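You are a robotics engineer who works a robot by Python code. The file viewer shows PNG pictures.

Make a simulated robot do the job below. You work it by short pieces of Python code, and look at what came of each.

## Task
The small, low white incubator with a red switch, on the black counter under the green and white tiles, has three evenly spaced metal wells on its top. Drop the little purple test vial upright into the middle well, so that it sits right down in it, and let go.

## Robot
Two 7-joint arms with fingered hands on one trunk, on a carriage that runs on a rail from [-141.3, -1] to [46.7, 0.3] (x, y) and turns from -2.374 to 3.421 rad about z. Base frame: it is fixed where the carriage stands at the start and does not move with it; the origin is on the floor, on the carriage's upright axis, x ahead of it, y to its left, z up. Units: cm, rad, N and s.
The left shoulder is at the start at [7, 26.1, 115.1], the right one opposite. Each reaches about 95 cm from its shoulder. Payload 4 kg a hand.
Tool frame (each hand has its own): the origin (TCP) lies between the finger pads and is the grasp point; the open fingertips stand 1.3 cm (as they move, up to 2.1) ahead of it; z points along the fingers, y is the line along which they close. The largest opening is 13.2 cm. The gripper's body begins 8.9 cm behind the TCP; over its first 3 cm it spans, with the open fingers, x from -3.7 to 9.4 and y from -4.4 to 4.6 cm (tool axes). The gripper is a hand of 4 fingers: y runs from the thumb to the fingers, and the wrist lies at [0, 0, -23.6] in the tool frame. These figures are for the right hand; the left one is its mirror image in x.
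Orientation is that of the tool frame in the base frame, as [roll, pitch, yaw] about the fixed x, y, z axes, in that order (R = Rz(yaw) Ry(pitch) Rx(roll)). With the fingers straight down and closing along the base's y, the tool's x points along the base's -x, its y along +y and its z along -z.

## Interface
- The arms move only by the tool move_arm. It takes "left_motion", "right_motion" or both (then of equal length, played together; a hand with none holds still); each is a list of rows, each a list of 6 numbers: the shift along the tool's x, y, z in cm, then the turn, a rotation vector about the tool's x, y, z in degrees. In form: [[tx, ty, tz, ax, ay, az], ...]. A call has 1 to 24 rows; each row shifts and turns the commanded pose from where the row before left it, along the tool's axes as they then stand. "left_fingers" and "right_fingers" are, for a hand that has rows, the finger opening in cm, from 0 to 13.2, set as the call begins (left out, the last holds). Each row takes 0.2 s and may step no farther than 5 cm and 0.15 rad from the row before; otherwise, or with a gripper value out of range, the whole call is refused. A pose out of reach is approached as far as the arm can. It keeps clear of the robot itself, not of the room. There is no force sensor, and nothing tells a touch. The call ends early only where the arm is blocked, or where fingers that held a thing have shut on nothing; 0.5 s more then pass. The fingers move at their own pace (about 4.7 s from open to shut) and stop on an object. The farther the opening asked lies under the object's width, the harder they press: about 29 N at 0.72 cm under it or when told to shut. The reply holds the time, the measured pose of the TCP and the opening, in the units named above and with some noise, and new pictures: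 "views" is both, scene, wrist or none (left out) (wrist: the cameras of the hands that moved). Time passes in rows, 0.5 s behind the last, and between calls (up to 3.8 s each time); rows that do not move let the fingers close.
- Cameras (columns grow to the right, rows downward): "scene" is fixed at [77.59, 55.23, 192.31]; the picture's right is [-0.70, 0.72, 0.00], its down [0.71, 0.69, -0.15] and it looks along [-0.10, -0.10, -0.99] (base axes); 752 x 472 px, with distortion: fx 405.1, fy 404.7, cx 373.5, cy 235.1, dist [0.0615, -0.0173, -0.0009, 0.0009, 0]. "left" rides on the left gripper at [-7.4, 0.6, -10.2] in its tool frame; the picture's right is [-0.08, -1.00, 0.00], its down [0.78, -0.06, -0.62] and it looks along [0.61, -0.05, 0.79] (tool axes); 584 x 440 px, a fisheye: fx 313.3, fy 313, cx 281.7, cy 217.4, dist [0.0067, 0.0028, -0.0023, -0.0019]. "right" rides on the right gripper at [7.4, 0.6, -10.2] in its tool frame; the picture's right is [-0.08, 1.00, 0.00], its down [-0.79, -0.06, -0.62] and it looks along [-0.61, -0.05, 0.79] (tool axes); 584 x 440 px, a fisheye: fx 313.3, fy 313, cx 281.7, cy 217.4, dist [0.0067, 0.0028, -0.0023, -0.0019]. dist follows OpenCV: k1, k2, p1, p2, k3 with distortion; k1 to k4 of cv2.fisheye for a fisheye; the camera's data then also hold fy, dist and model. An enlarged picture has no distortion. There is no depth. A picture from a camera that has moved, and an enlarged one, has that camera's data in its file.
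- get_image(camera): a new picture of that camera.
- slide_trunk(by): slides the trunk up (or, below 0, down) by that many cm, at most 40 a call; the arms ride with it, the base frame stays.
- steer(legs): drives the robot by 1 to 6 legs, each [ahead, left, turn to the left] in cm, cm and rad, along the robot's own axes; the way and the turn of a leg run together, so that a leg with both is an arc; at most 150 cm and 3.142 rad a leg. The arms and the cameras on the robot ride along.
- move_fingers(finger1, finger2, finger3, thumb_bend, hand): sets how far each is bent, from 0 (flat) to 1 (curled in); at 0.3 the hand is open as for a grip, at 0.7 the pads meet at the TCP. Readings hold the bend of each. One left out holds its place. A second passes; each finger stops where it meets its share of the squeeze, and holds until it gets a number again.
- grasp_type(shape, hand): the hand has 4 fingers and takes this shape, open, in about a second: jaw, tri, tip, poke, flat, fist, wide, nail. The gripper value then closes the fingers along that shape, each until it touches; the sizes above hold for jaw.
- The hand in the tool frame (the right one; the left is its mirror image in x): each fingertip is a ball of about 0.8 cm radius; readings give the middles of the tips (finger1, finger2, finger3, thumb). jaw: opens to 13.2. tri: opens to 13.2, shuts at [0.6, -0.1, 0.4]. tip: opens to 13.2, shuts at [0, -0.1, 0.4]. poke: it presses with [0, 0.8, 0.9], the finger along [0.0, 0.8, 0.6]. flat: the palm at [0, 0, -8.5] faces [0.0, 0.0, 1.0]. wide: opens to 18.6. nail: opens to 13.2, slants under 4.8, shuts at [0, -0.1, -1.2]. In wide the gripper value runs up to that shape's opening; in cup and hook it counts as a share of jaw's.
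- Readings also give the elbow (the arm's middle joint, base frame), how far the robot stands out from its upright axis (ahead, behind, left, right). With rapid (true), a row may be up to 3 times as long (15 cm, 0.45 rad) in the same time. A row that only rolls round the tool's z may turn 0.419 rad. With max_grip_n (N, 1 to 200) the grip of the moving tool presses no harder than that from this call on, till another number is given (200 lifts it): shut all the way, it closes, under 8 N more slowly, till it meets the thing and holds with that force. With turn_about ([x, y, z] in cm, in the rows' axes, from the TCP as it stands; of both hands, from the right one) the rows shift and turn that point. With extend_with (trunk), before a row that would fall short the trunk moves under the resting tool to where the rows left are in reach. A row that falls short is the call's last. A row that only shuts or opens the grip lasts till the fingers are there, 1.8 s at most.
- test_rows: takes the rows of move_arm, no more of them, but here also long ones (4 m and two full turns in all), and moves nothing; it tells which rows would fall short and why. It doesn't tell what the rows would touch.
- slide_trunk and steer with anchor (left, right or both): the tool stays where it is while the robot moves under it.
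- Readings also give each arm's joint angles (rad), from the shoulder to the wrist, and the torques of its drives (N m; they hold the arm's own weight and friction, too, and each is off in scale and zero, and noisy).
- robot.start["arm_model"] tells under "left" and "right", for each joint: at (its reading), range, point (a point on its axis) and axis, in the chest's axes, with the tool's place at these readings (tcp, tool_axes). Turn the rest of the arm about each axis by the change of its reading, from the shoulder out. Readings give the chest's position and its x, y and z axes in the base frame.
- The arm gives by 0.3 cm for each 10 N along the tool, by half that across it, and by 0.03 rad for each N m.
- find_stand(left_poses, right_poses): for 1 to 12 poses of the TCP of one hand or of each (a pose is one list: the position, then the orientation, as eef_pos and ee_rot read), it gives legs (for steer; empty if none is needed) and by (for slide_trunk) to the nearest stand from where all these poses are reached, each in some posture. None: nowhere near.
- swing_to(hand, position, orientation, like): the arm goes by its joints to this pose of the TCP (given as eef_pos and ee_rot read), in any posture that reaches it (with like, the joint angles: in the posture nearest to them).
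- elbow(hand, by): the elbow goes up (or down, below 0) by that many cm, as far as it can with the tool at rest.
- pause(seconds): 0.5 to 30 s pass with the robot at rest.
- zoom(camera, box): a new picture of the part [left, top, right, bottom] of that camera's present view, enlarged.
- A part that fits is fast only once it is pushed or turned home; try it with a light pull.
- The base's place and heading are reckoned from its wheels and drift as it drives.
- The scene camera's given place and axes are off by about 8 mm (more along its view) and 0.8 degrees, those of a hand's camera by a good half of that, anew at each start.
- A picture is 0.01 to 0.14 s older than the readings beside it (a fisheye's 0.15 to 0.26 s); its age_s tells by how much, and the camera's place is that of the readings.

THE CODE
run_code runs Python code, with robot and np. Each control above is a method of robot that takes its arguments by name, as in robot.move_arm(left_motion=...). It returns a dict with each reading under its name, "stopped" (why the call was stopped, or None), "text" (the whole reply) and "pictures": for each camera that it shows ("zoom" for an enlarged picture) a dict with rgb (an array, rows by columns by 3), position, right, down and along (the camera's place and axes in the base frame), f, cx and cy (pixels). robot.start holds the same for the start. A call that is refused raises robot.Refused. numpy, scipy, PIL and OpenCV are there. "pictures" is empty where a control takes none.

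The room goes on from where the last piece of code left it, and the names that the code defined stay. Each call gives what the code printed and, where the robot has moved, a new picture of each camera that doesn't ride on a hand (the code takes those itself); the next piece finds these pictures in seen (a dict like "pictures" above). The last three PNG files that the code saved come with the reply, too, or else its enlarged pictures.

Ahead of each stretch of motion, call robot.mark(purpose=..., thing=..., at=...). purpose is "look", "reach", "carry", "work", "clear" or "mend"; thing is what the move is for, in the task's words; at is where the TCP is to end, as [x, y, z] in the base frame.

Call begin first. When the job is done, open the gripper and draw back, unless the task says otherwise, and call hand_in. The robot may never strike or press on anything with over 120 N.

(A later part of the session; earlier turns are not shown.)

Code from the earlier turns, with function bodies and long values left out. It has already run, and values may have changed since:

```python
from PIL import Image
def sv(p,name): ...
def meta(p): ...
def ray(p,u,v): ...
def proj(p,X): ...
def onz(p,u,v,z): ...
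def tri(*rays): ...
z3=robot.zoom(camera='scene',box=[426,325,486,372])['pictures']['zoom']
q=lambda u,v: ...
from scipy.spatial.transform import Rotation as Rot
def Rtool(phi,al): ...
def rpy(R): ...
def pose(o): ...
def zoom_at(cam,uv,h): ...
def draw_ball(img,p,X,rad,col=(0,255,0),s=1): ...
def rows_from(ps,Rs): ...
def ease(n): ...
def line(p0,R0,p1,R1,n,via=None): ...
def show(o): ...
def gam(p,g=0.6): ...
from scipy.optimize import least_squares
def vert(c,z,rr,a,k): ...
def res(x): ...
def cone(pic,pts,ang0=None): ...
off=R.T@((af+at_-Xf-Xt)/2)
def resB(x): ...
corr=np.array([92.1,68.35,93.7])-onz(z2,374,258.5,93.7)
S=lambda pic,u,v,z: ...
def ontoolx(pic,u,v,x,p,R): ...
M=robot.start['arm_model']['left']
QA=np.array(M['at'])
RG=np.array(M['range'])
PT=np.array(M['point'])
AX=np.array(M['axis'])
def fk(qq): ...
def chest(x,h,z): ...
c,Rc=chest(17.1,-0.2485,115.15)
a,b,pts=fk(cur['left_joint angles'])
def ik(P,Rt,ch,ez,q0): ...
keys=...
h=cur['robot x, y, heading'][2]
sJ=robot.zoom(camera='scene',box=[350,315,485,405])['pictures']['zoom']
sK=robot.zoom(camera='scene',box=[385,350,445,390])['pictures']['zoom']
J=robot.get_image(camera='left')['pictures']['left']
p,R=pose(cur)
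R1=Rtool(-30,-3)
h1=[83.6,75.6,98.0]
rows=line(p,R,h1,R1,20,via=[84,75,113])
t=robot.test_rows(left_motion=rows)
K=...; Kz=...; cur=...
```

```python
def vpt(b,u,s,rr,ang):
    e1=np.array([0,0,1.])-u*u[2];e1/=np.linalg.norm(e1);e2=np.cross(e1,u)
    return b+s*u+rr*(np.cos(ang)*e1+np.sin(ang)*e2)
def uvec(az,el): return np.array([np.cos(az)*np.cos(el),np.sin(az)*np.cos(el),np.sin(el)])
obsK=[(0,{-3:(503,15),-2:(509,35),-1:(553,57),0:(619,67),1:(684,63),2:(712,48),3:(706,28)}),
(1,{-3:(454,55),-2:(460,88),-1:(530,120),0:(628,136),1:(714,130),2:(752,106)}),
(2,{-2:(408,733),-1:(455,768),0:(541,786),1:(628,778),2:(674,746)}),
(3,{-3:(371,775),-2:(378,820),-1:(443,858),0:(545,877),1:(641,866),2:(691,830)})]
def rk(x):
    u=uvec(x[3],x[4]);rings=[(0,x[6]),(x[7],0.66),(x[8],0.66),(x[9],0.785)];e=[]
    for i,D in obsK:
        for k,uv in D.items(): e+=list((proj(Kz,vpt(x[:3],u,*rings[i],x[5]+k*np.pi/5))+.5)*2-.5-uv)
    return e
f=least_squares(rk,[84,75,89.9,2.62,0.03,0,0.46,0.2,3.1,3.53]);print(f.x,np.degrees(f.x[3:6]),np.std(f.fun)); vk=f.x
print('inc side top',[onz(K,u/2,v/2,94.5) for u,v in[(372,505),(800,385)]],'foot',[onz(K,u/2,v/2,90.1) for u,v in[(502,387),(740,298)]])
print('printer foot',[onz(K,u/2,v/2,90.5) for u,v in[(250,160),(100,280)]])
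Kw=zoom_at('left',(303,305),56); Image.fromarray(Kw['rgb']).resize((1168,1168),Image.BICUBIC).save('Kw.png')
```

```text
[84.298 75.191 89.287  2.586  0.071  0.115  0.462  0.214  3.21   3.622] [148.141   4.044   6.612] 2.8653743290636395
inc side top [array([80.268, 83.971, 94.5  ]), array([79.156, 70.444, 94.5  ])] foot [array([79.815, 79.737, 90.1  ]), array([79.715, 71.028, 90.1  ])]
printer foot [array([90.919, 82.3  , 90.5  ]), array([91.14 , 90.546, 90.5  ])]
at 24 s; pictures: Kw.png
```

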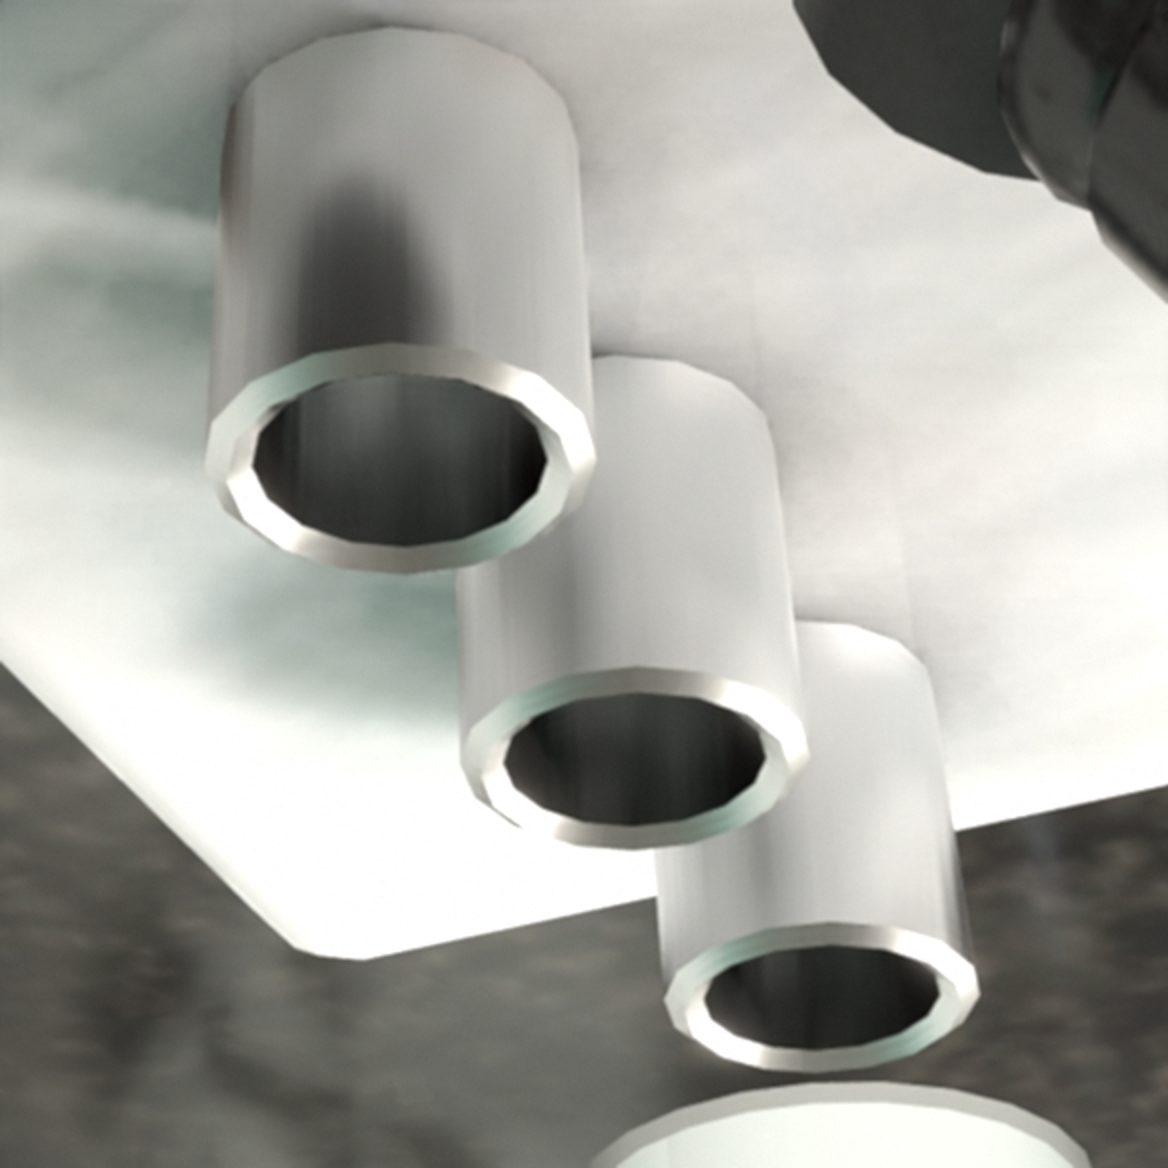

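```python
wo=tri(ray(Kw,636/2,760/2),(z3['position']+corr,ray(z3,383,238)[1]));print('well',wo)
W=wo[0]; d=(K['position']-W)*[1,1,0];d/=np.linalg.norm(d)
Wk=onz(Kw,636/2,760/2,W[2]);print('outer dia',347/2/Kw['f']*np.dot(Wk-K['position'],K['along']))
for hh in(2.4,2.6,2.8,3.0):print(hh,proj(Kw,Wk+1.24*d-[0,0,hh])*2)
p,R=pose(cur); offc=off-0.08*np.array([0.61,-0.05,0.79])
pin=vk[:3]+0.9*uvec(vk[3],0)+[0.06,-0.03,0]
g=pin-R@(np.array([0,-0.05,0.42])+offc); g[2]=91.8; print(g)
robot.mark(purpose='mend',thing='little purple test vial',at=[float(g[0]),float(g[1]),90.3])
cur=robot.move_arm(left_motion=line(p,R,g,R,7)); show(cur); oL=cur
L=robot.get_image(camera='left')['pictures']['left']; Image.fromarray(gam(L,.8)).resize((1168,880),Image.LANCZOS).save('L.png')
Lz=zoom_at('left',(278,208),62); Image.fromarray(gam(Lz)).resize((1168,1168),Image.BICUBIC).save('Lz.png')
```

```text
well (array([72.129, 78.605, 96.824]), [np.float64(0.20071208965794177), np.float64(0.2007120896579461)])
outer dia 2.5278760974401515
2.4 [607.268 383.962]
2.6 [605.722 362.283]
2.8 [604.196 340.897]
3.0 [602.69  319.796]
[83.423 75.591 91.8  ]
stopped None
time_s 25.9
left_eef_pos [83.5, 75.78, 91.73]
left_ee_rot [3.14, -0.05, 2.617]
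left_opening 2.32
left_shape tri
left_bend [0.63, 0.63, 0.0, 0.63]
left_fingertips [[-2.26, 1.99, 0.4], [-0.02, 1.86, 0.46], [2.29, 10.33, -1.19], [0.03, -2.09, 0.39]]
left_joint angles [1.936, 1.709, -2.18, 0.881, -1.496, 1.372, -2.665]
left_joint torques [5.2, -6.67, 5.14, -1.72, 0.64, 0.09, -0.08]
left_elbow [56.08, 60.5, 122.4]
chest position [35.1, 0.27, 125.2]
at 26 s; pictures: scene, L.png, Lz.png
```

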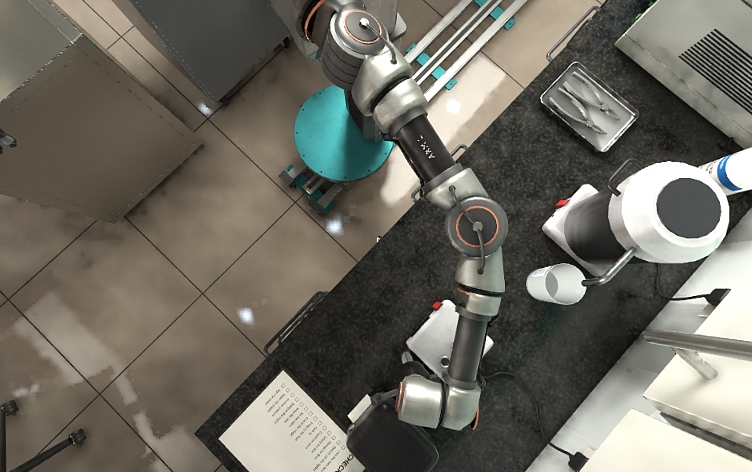

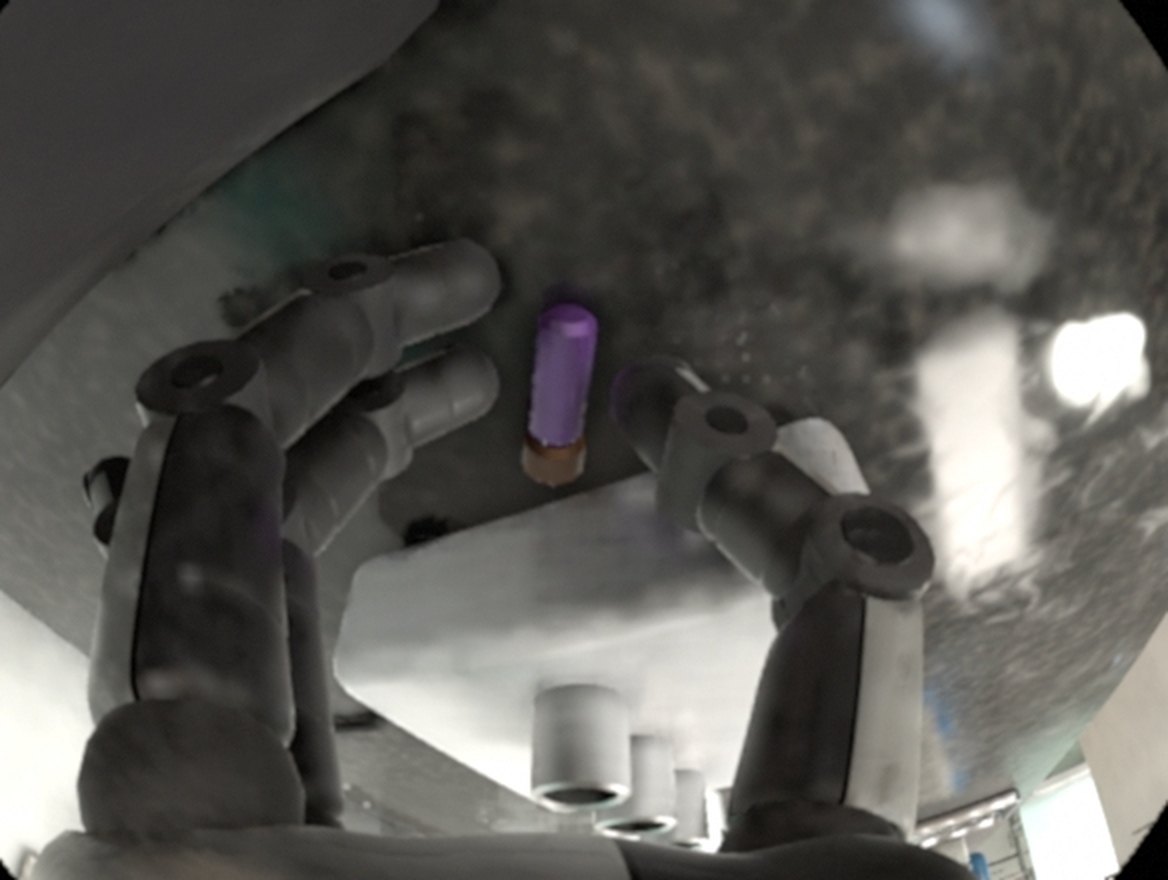

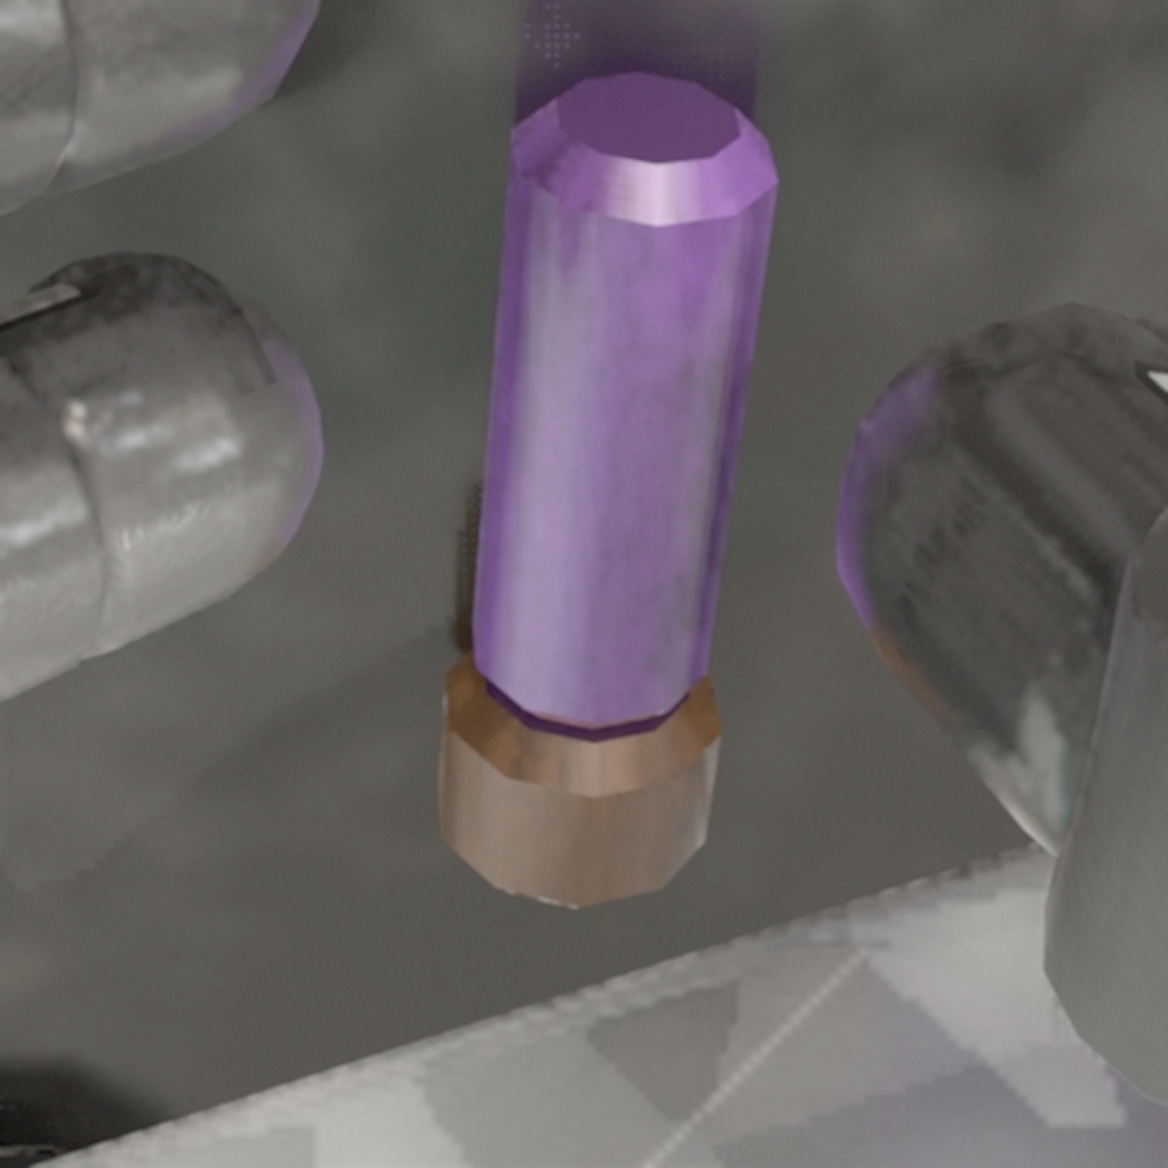

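```python
obsL=[(0,{-5:(636,71),-4:(585,79),-3:(557,100),-2:(565,130),-1:(603,153),0:(657,163),1:(709,157),2:(740,136),3:(733,106),4:(693,82)}),
(1,{-3:(511,132),-2:(521,177),-1:(577,210),0:(658,226),1:(734,216),2:(778,183),3:(766,139)}),
(2,{-2:(476,668),-1:(523,706),0:(595,725),1:(667,713),2:(709,675)}),
(3,{-3:(445,684),-2:(450,734),-1:(507,777),0:(593,797),1:(676,781),2:(720,735),3:(710,682)}),
(4,{-2:(443,843),-1:(498,887),0:(581,906),1:(660,890),2:(705,843)})]
def fitv(pic,obs,rings,x0,el=None,sc=2):
    def rr(x):
        u=uvec(x[3],x[4] if el is None else el);e=[]
        for i,D in obs:
            for k,uv in D.items(): e+=list((proj(pic,vpt(x[:3],u,*rings(x)[i],x[5]+k*np.pi/5))+.5)*sc-.5-uv)
        return e
    f=least_squares(rr,x0);return f.x,np.std(f.fun)
x,sd=fitv(Lz,obsL,lambda x:[(0,x[6]),(x[7],x[10]),(x[8],x[10]),(x[9],0.785),(x[11],0.785)],list(vk)+[0.66,4.3]);print(x,np.degrees(x[3:6]),sd)
RINGS=[(0,0.46),(0.2,0.657),(3.12,0.657),(3.53,0.785),(4.29,0.785),(4.52,0.586)]
for pic,ob in((Kz,obsK),(Lz,obsL)):
    for el in(None,0.038):
        x,sd=fitv(pic,ob,lambda x:RINGS,vk[:6],el);print(x[:3],np.degrees(x[3:6]),sd)
vl=x
print(tri(ray(Kz,628/2-.25,136/2-.25),ray(Lz,658/2-.25,226/2-.25)))
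```

```text
[84.321 75.221 89.337  2.599  0.046  0.099  0.45   0.217  3.25   3.667
  0.66   4.465] [148.903   2.628   5.65 ] 1.970434195400468
[84.397 75.142 89.597] [148.123   4.928   6.494] 3.3030448184846355
[84.527 75.077 89.944] [148.221  11.105   6.573] 4.257469098507196
[84.402 75.185 89.506] [148.773   4.281   5.783] 2.7220169365335662
[84.548 75.116 89.781] [148.875   3.856   5.776] 3.652477786409843
(array([84.157, 75.208, 90.075]), [np.float64(0.03846108945303474), np.float64(0.038461089453012576)])
at 26 s; pictures: none, as the robot has not moved
```

```python
RINGS=[(0,0.45),(0.215,0.659),(3.235,0.659),(3.655,0.785),(4.45,0.785),(4.68,0.586)]
vl,sd=fitv(Lz,obsL,lambda x:RINGS,vk[:6]);print(vl,sd)
p,R=pose(cur)
pin=vl[:3]+1.0*uvec(vl[3],0)
g=pin-R@(np.array([0,-0.05,0.42])+offc); g[2]=90.1; print(g,g-p)
robot.mark(purpose='mend',thing='little purple test vial',at=[float(x) for x in g])
cur=robot.move_arm(left_motion=line(p,R,g,R,4)); show(cur); oM=cur
Mz=zoom_at('left',(278,218),62); Image.fromarray(gam(Mz)).resize((1168,1168),Image.BICUBIC).save('Mz.png')
sM=robot.zoom(camera='scene',box=[365,325,465,410])['pictures']['zoom']; Image.fromarray(gam(sM)).save('sM.png')
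```

```text
[84.333 75.215 89.363  2.599  0.047  0.099] 1.9828076939578971
[83.306 75.687 90.1  ] [-0.194 -0.093 -1.63 ]
stopped None
time_s 27.2
left_eef_pos [83.38, 75.58, 90.39]
left_ee_rot [3.134, -0.046, 2.618]
left_opening 2.39
left_shape tri
left_bend [0.63, 0.63, 0.0, 0.63]
left_fingertips [[-2.26, 1.99, 0.4], [-0.02, 1.86, 0.46], [2.29, 10.33, -1.19], [-0.01, -2.2, 0.32]]
left_joint angles [1.918, 1.705, -2.225, 0.883, -1.45, 1.321, -2.663]
left_joint torques [3.77, -5.82, 3.66, -1.0, 0.6, 0.05, -0.15]
left_elbow [55.86, 60.3, 122.62]
chest position [34.97, 0.2, 125.14]
at 27 s; pictures: scene, Mz.png, sM.png
```

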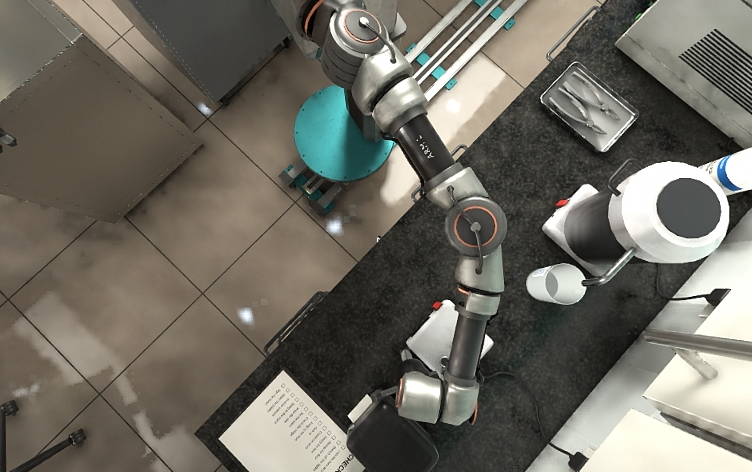

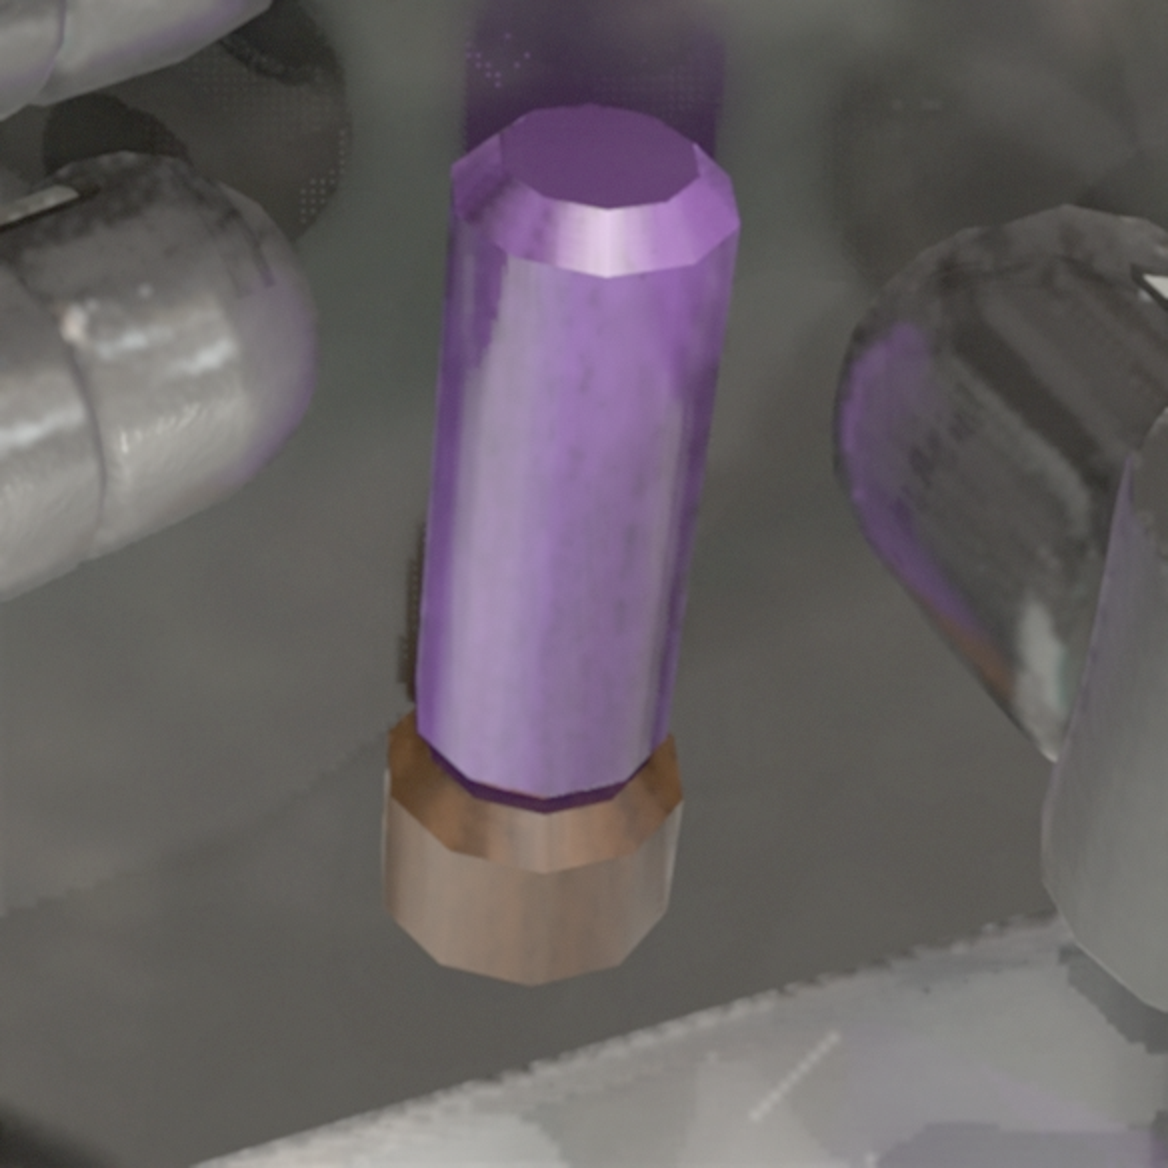

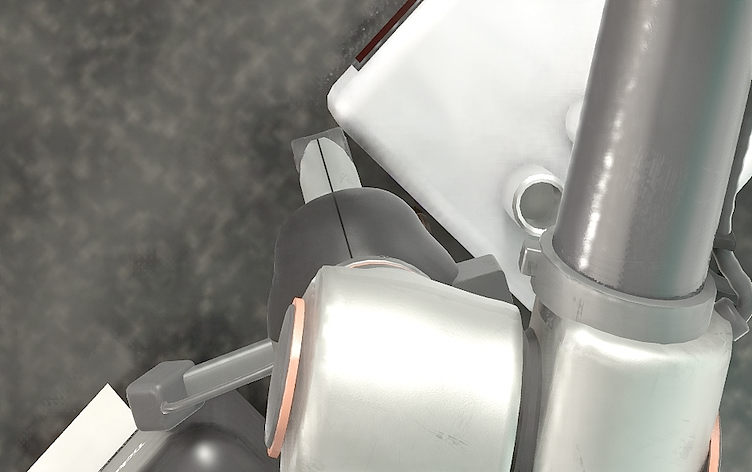

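```python
obsM=[(0,{-5:(587,103),-4:(530,112),-3:(500,137),-2:(508,171),-1:(548,198),0:(608,210),1:(666,202),2:(699,177),3:(693,143),4:(650,115)}),
(1,{-3:(452,168),-2:(460,219),-1:(520,259),0:(607,277),1:(692,266),2:(740,227),3:(731,177)}),
(2,{-2:(419,733),-1:(469,778),0:(545,797),1:(622,784),2:(668,741)}),
(3,{-3:(390,736),-2:(392,796),-1:(452,850),0:(544,873),1:(634,856),2:(683,801),3:(674,740)}),
(4,{-2:(387,910),-1:(442,962),0:(531,986),1:(618,966),2:(667,912)})]
vmM,sd=fitv(Mz,obsM,lambda x:RINGS,vl);print(vmM,sd)
p,R=pose(cur)
for s in(0,1,2):print(s,R.T@(vmM[:3]+s*uvec(*vmM[3:5])-p)-offc)
```

```text
[84.3   75.143 89.357  2.601  0.038  0.091] 2.01940411177604
0 [-0.915 -0.1    0.978]
1 [ 0.085 -0.082  0.986]
2 [ 1.085 -0.065  0.994]
at 27 s; pictures: none, as the robot has not moved
```

```python
robot.mark(purpose='mend',thing='little purple test vial',at=[float(x) for x in cur['left_eef_pos']])
cur=robot.move_arm(left_motion=[[0,0,-0.12,0,0,0]]+[[0]*6]*3,left_fingers=0,max_grip_n=4); show(cur); oN=cur
Nz=zoom_at('left',(278,218),62); N=robot.get_image(camera='left')['pictures']['left']
Image.fromarray(np.hstack([gam(Mz),gam(Nz)])).save('Nz.png'); Image.fromarray(gam(N,.8)).resize((1168,880),Image.LANCZOS).save('N.png')
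```

```text
stopped None
time_s 28.5
left_eef_pos [83.26, 75.76, 90.52]
left_ee_rot [3.134, -0.042, 2.619]
left_opening 1.05
left_shape tri
left_bend [0.67, 0.68, 0.0, 0.66]
left_fingertips [[-2.29, 1.3, 0.5], [0.06, 1.26, 0.5], [2.29, 10.33, -1.19], [0.02, -1.56, 0.44]]
left_joint angles [1.92, 1.709, -2.218, 0.883, -1.456, 1.321, -2.663]
left_joint torques [2.72, -5.11, 3.11, -1.19, 0.6, 0.63, -0.19]
left_elbow [55.78, 60.52, 122.39]
chest position [35.01, 0.23, 125.13]
at 28 s; pictures: scene, Nz.png, N.png
```

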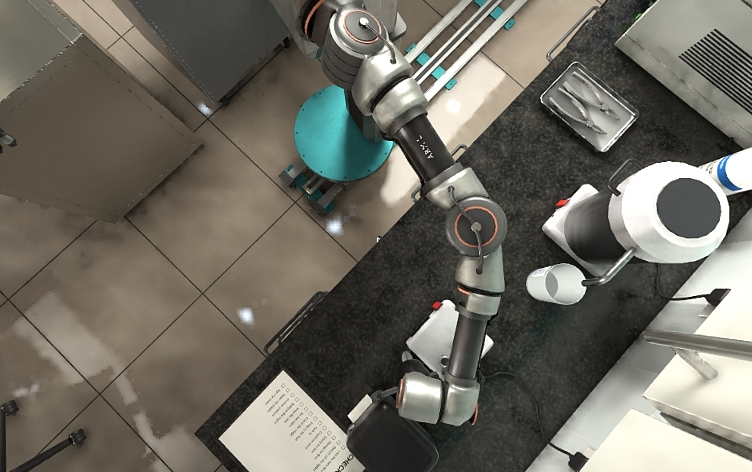

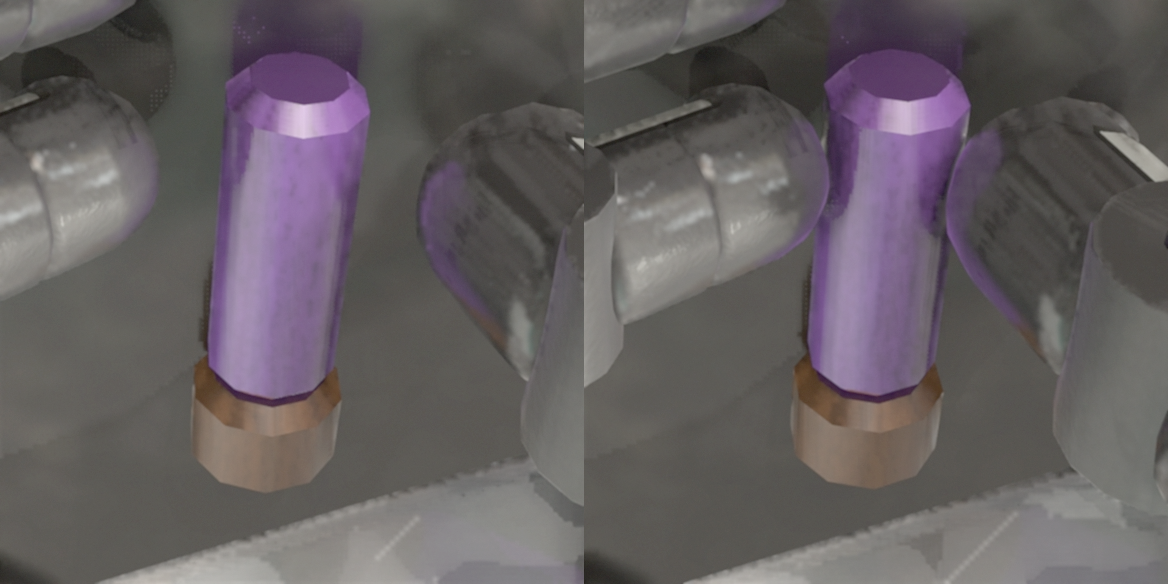

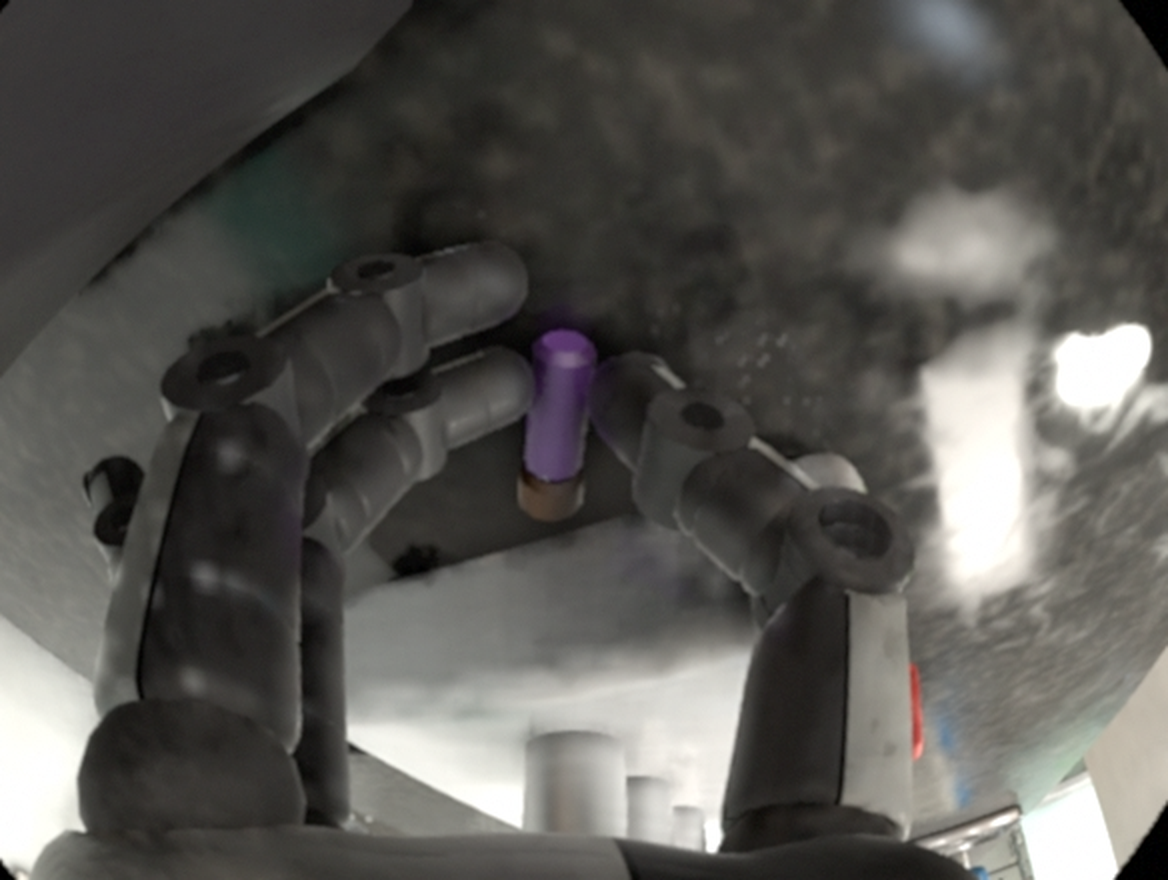

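```python
p,R=pose(cur)
s=ease(12); ps=[p,p+[0.1,0,0.5],p+[0.3,-0.1,0.9]]+[p+np.array([0.3+1.1*min(1,3*t),-0.1-17.0*t,0.9]) for t in s[1:]]
rows=rows_from(ps,[R]*len(ps)); t=robot.test_rows(left_motion=rows); print(t['text'])
if t['text'].startswith('every row'):
    robot.mark(purpose='mend',thing='little purple test vial',at=[float(x) for x in ps[-1]])
    cur=robot.move_arm(left_motion=rows); show(cur); oO=cur
    Oz=zoom_at('left',(278,218),62); O=robot.get_image(camera='left')['pictures']['left']
    Image.fromarray(np.hstack([gam(Nz),gam(Oz)])).save('Oz.png'); Image.fromarray(gam(O,.8)).resize((1168,880),Image.LANCZOS).save('O.png')
```

```text
every row is in reach
left fingertips at the last pose, as now bent (base frame): [[87.3, 58.5, 90.6], [85.3, 59.5, 90.7], [87.9, 68.5, 92.5], [83.9, 57.1, 90.8]]
stopped None
time_s 31.8
left_eef_pos [84.6, 58.46, 91.4]
left_ee_rot [3.139, -0.05, 2.617]
left_opening 0.75
left_shape tri
left_bend [0.71, 0.68, 0.14, 0.67]
left_fingertips [[-2.28, 0.5, 0.3], [0.03, 1.0, 0.51], [2.31, 8.92, -0.15], [0.01, -1.53, 0.41]]
left_joint angles [1.857, 1.772, -2.068, 1.491, -1.639, 1.395, -2.105]
left_joint torques [6.45, -5.07, 6.56, -1.15, 0.8, 0.1, -0.11]
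left_elbow [53.6, 60.59, 122.31]
chest position [35.02, 0.26, 125.12]
at 32 s; pictures: scene, Oz.png, O.png
```

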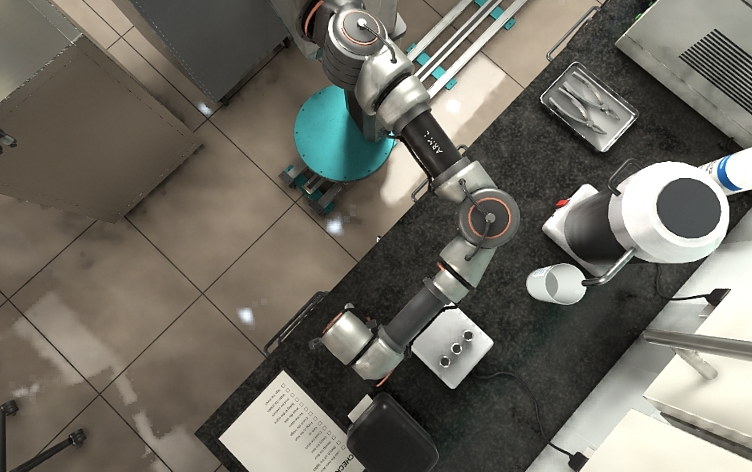

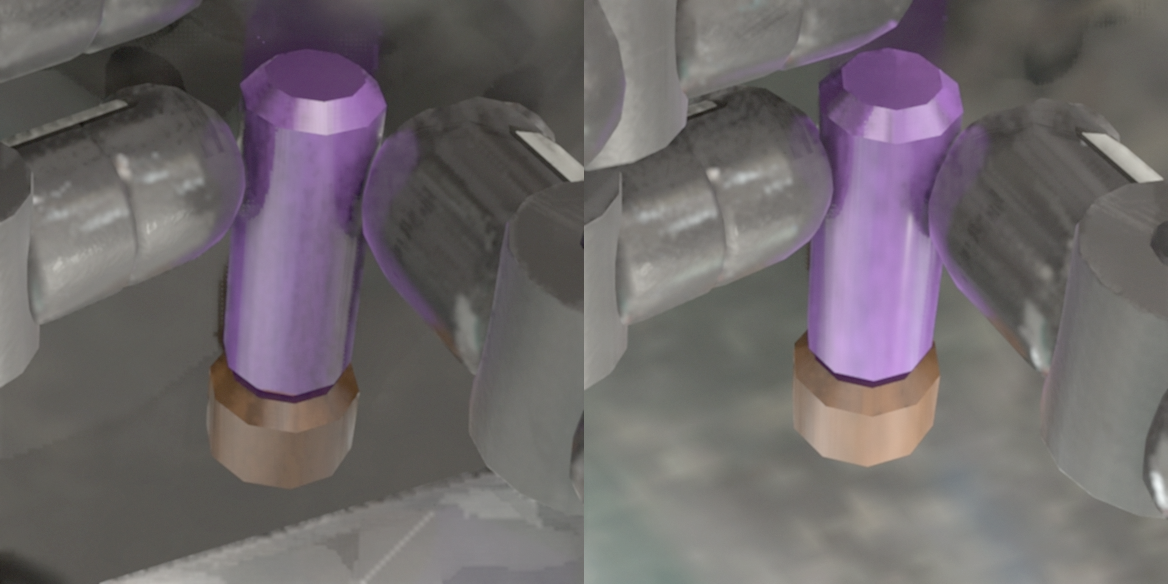

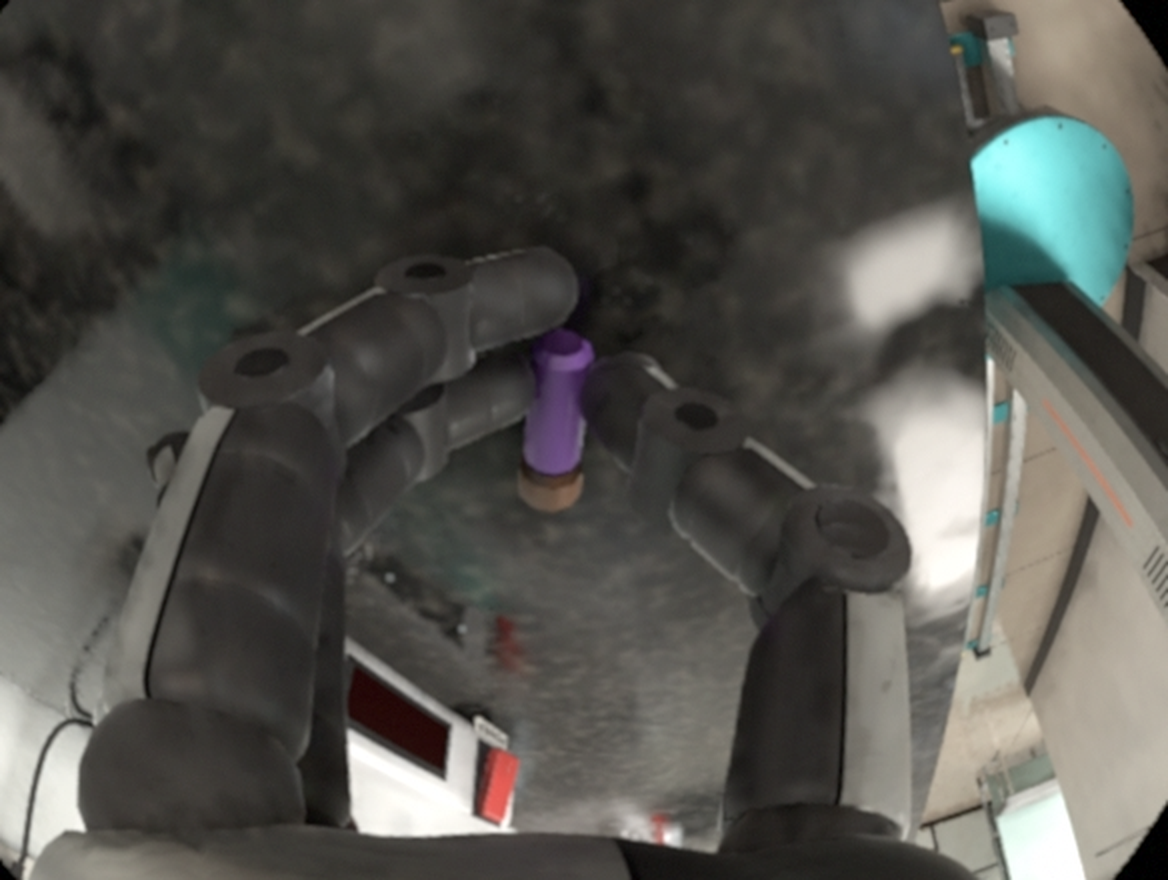

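```python
Image.fromarray(np.hstack([gam(Nz)[20:510,170:420],gam(Oz)[20:510,170:420]])).resize((1250,1225),Image.BICUBIC).save('NO.png')
```

```text
at 32 s; pictures: NO.png
```

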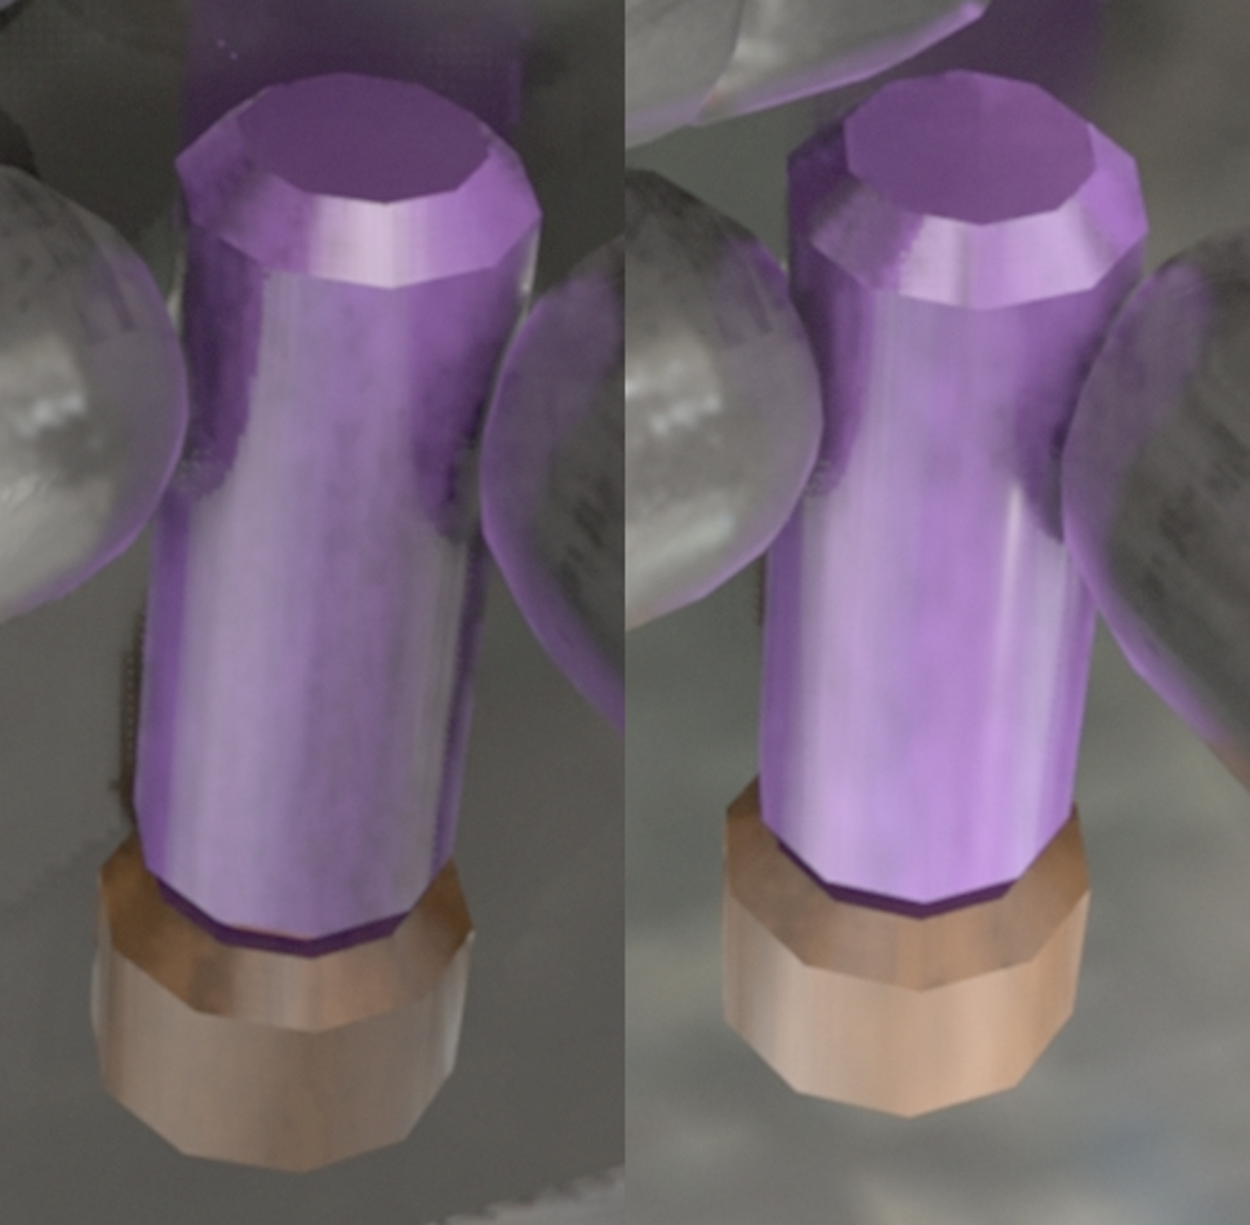

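```python
p,R=pose(cur); g=p+[0,0,-0.8]
robot.mark(purpose='mend',thing='little purple test vial',at=[float(x) for x in g])
cur=robot.move_arm(left_motion=line(p,R,g,R,3)); show(cur)
Pz=zoom_at('left',(278,218),62)
cur=robot.move_arm(left_motion=[[0]*6],left_fingers=2.8); show(cur)
Qz=zoom_at('left',(278,218),62); oQ=cur
Image.fromarray(np.hstack([gam(Pz),gam(Qz)])).save('PQ.png'); Image.fromarray(gam(Qz)).resize((1168,1168),Image.BICUBIC).save('Qz.png')
```

```text
stopped None
time_s 32.6
left_eef_pos [84.75, 58.35, 90.61]
left_ee_rot [3.141, -0.05, 2.617]
left_opening 0.75
left_shape tri
left_bend [0.71, 0.68, 0.14, 0.67]
left_fingertips [[-2.28, 0.5, 0.3], [0.03, 1.0, 0.51], [2.31, 8.92, -0.15], [0.01, -1.53, 0.41]]
left_joint angles [1.847, 1.761, -2.087, 1.48, -1.628, 1.365, -2.105]
left_joint torques [4.47, -4.1, 5.1, -1.22, 0.48, -0.06, -0.13]
left_elbow [53.88, 60.76, 122.32]
chest position [35.02, 0.24, 125.13]
stopped None
time_s 34.1
left_eef_pos [84.7, 58.32, 90.63]
left_ee_rot [3.138, -0.048, 2.619]
left_opening 3.08
left_shape tri
left_bend [0.61, 0.61, 0.02, 0.61]
left_fingertips [[-2.3, 2.22, 0.53], [-0.04, 2.28, 0.52], [2.3, 10.15, -1.11], [0.0, -2.59, 0.38]]
left_joint angles [1.847, 1.763, -2.086, 1.482, -1.628, 1.363, -2.105]
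left_joint torques [6.04, -3.5, 5.83, -1.24, 0.24, -0.1, -0.1]
left_elbow [53.4, 60.55, 122.42]
chest position [34.98, 0.21, 125.13]
at 34 s; pictures: scene, PQ.png, Qz.png
```

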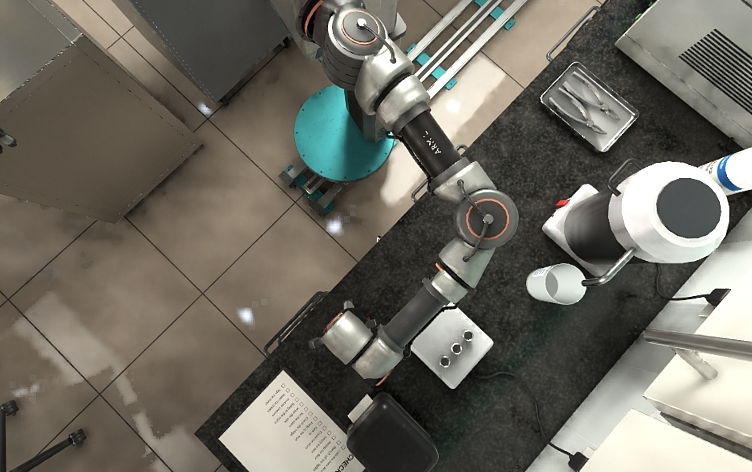

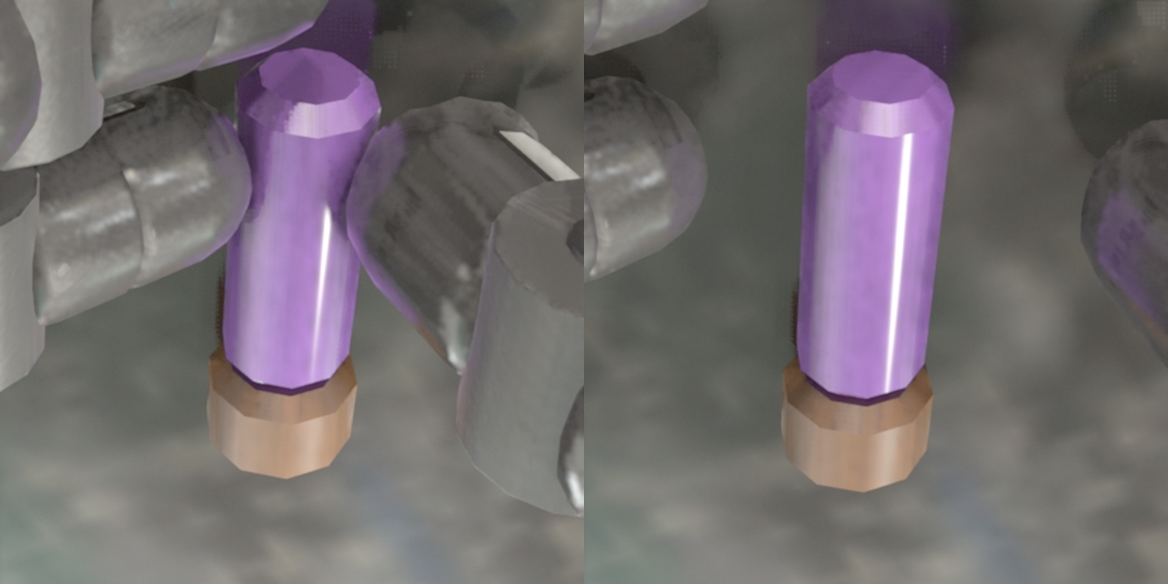

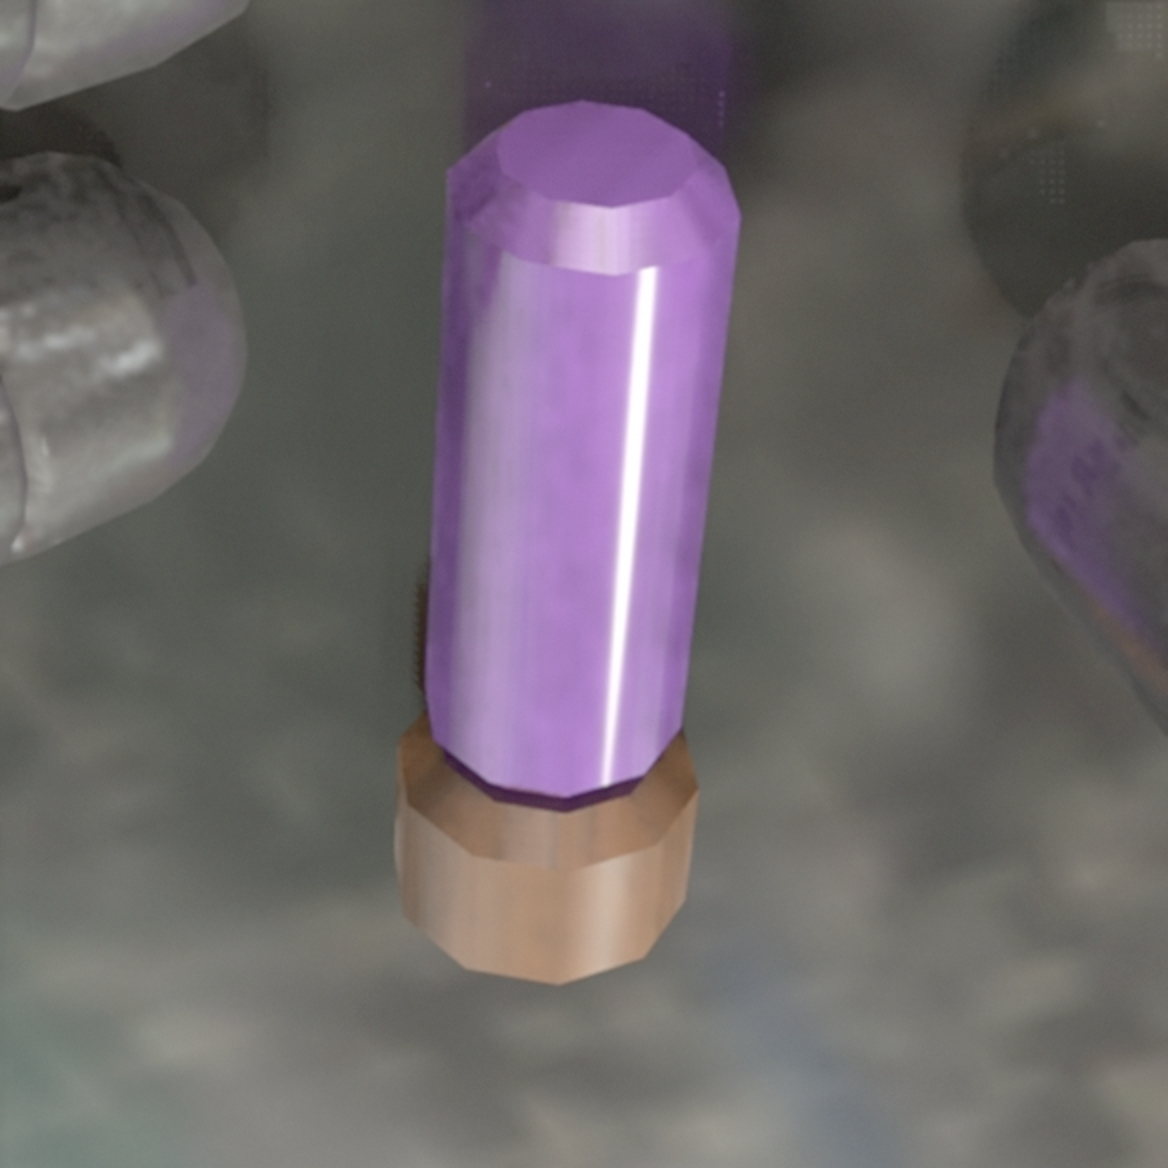

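```python
RINGS=[(s*0.98,r_*0.98) for s,r_ in [(0,0.45),(0.215,0.659),(3.235,0.659),(3.655,0.785),(4.45,0.785),(4.68,0.586)]]
obsQ=[(0,{-5:(584,101),-4:(527,111),-3:(498,137),-2:(509,173),-1:(552,199),0:(613,208),1:(669,198),2:(697,171),3:(688,137),4:(644,110)}),
(1,{-3:(447,173),-1:(524,259),0:(614,275),2:(741,216),3:(725,166)}),
(2,{-2:(435,738),-1:(491,783),0:(567,798),1:(643,778),2:(682,728)}),
(3,{-3:(400,745),-2:(409,805),-1:(472,855),0:(566,871),1:(654,848),2:(698,790),3:(685,733)}),
(4,{-2:(406,916),-1:(467,968),0:(558,985),1:(644,959),2:(686,900)})]
vq,sd=fitv(Qz,obsQ,lambda x:RINGS,[85.5,58,89.8,2.6,0.04,0.15]);print(vq,np.degrees(vq[3:5]),sd)
p,R=pose(cur)
R2=Rtool(np.degrees(vq[3])-180,25); PIN=np.array([0,-0.08,0.45])+offc
g2=vq[:3]+2.75*uvec(*vq[3:5])+[0,0,0.28]-R2@PIN; print(g2)
robot.mark(purpose='mend',thing='little purple test vial',at=[float(x) for x in g2])
cur=robot.move_arm(left_motion=line(p,R,p+[-0.3,0.17,1.9],R,3))
cur=robot.grasp_type(shape='tip',hand='left')
p,R=pose(cur)
rows=line(p,R,g2+[0,0,1.0],R2,17,via=g2+[0,0,2.3]); t=robot.test_rows(left_motion=rows); print(t['text'])
if t['text'].startswith('every row'):
    cur=robot.move_arm(left_motion=rows,left_fingers=2.4,max_grip_n=200); show(cur); oR=cur
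    Rz=zoom_at('left',(278,170),62); Image.fromarray(gam(Rz)).resize((1168,1168),Image.BICUBIC).save('Rz.png')
```

```text
[85.779 57.931 89.732  2.618  0.038  0.148] [150.012   2.172] 1.8501834065337108
[83.069 59.386 90.47 ]
every row is in reach
left fingertips at the last pose, as now bent (base frame): [[89.5, 66.6, 93.1], [87.0, 65.4, 91.0], [86.0, 69.5, 91.6], [79.7, 53.0, 91.1]]
stopped None
time_s 39.5
left_eef_pos [83.09, 59.42, 91.67]
left_ee_rot [3.14, 0.434, 2.616]
left_opening 2.31
left_shape tip
left_bend [0.0, 0.63, 0.02, 0.63]
left_fingertips [[-2.3, 10.27, -1.33], [-0.02, 2.03, 0.5], [2.35, 9.98, -0.98], [0.1, -2.11, 0.41]]
left_joint angles [2.018, 2.131, -2.093, 1.567, -1.478, 1.133, -2.428]
left_joint torques [-1.57, -6.87, 6.55, 0.22, 0.98, -0.28, -0.11]
left_elbow [41.77, 59.29, 116.05]
chest position [35.04, 0.31, 125.06]
at 39 s; pictures: scene, Rz.png
```

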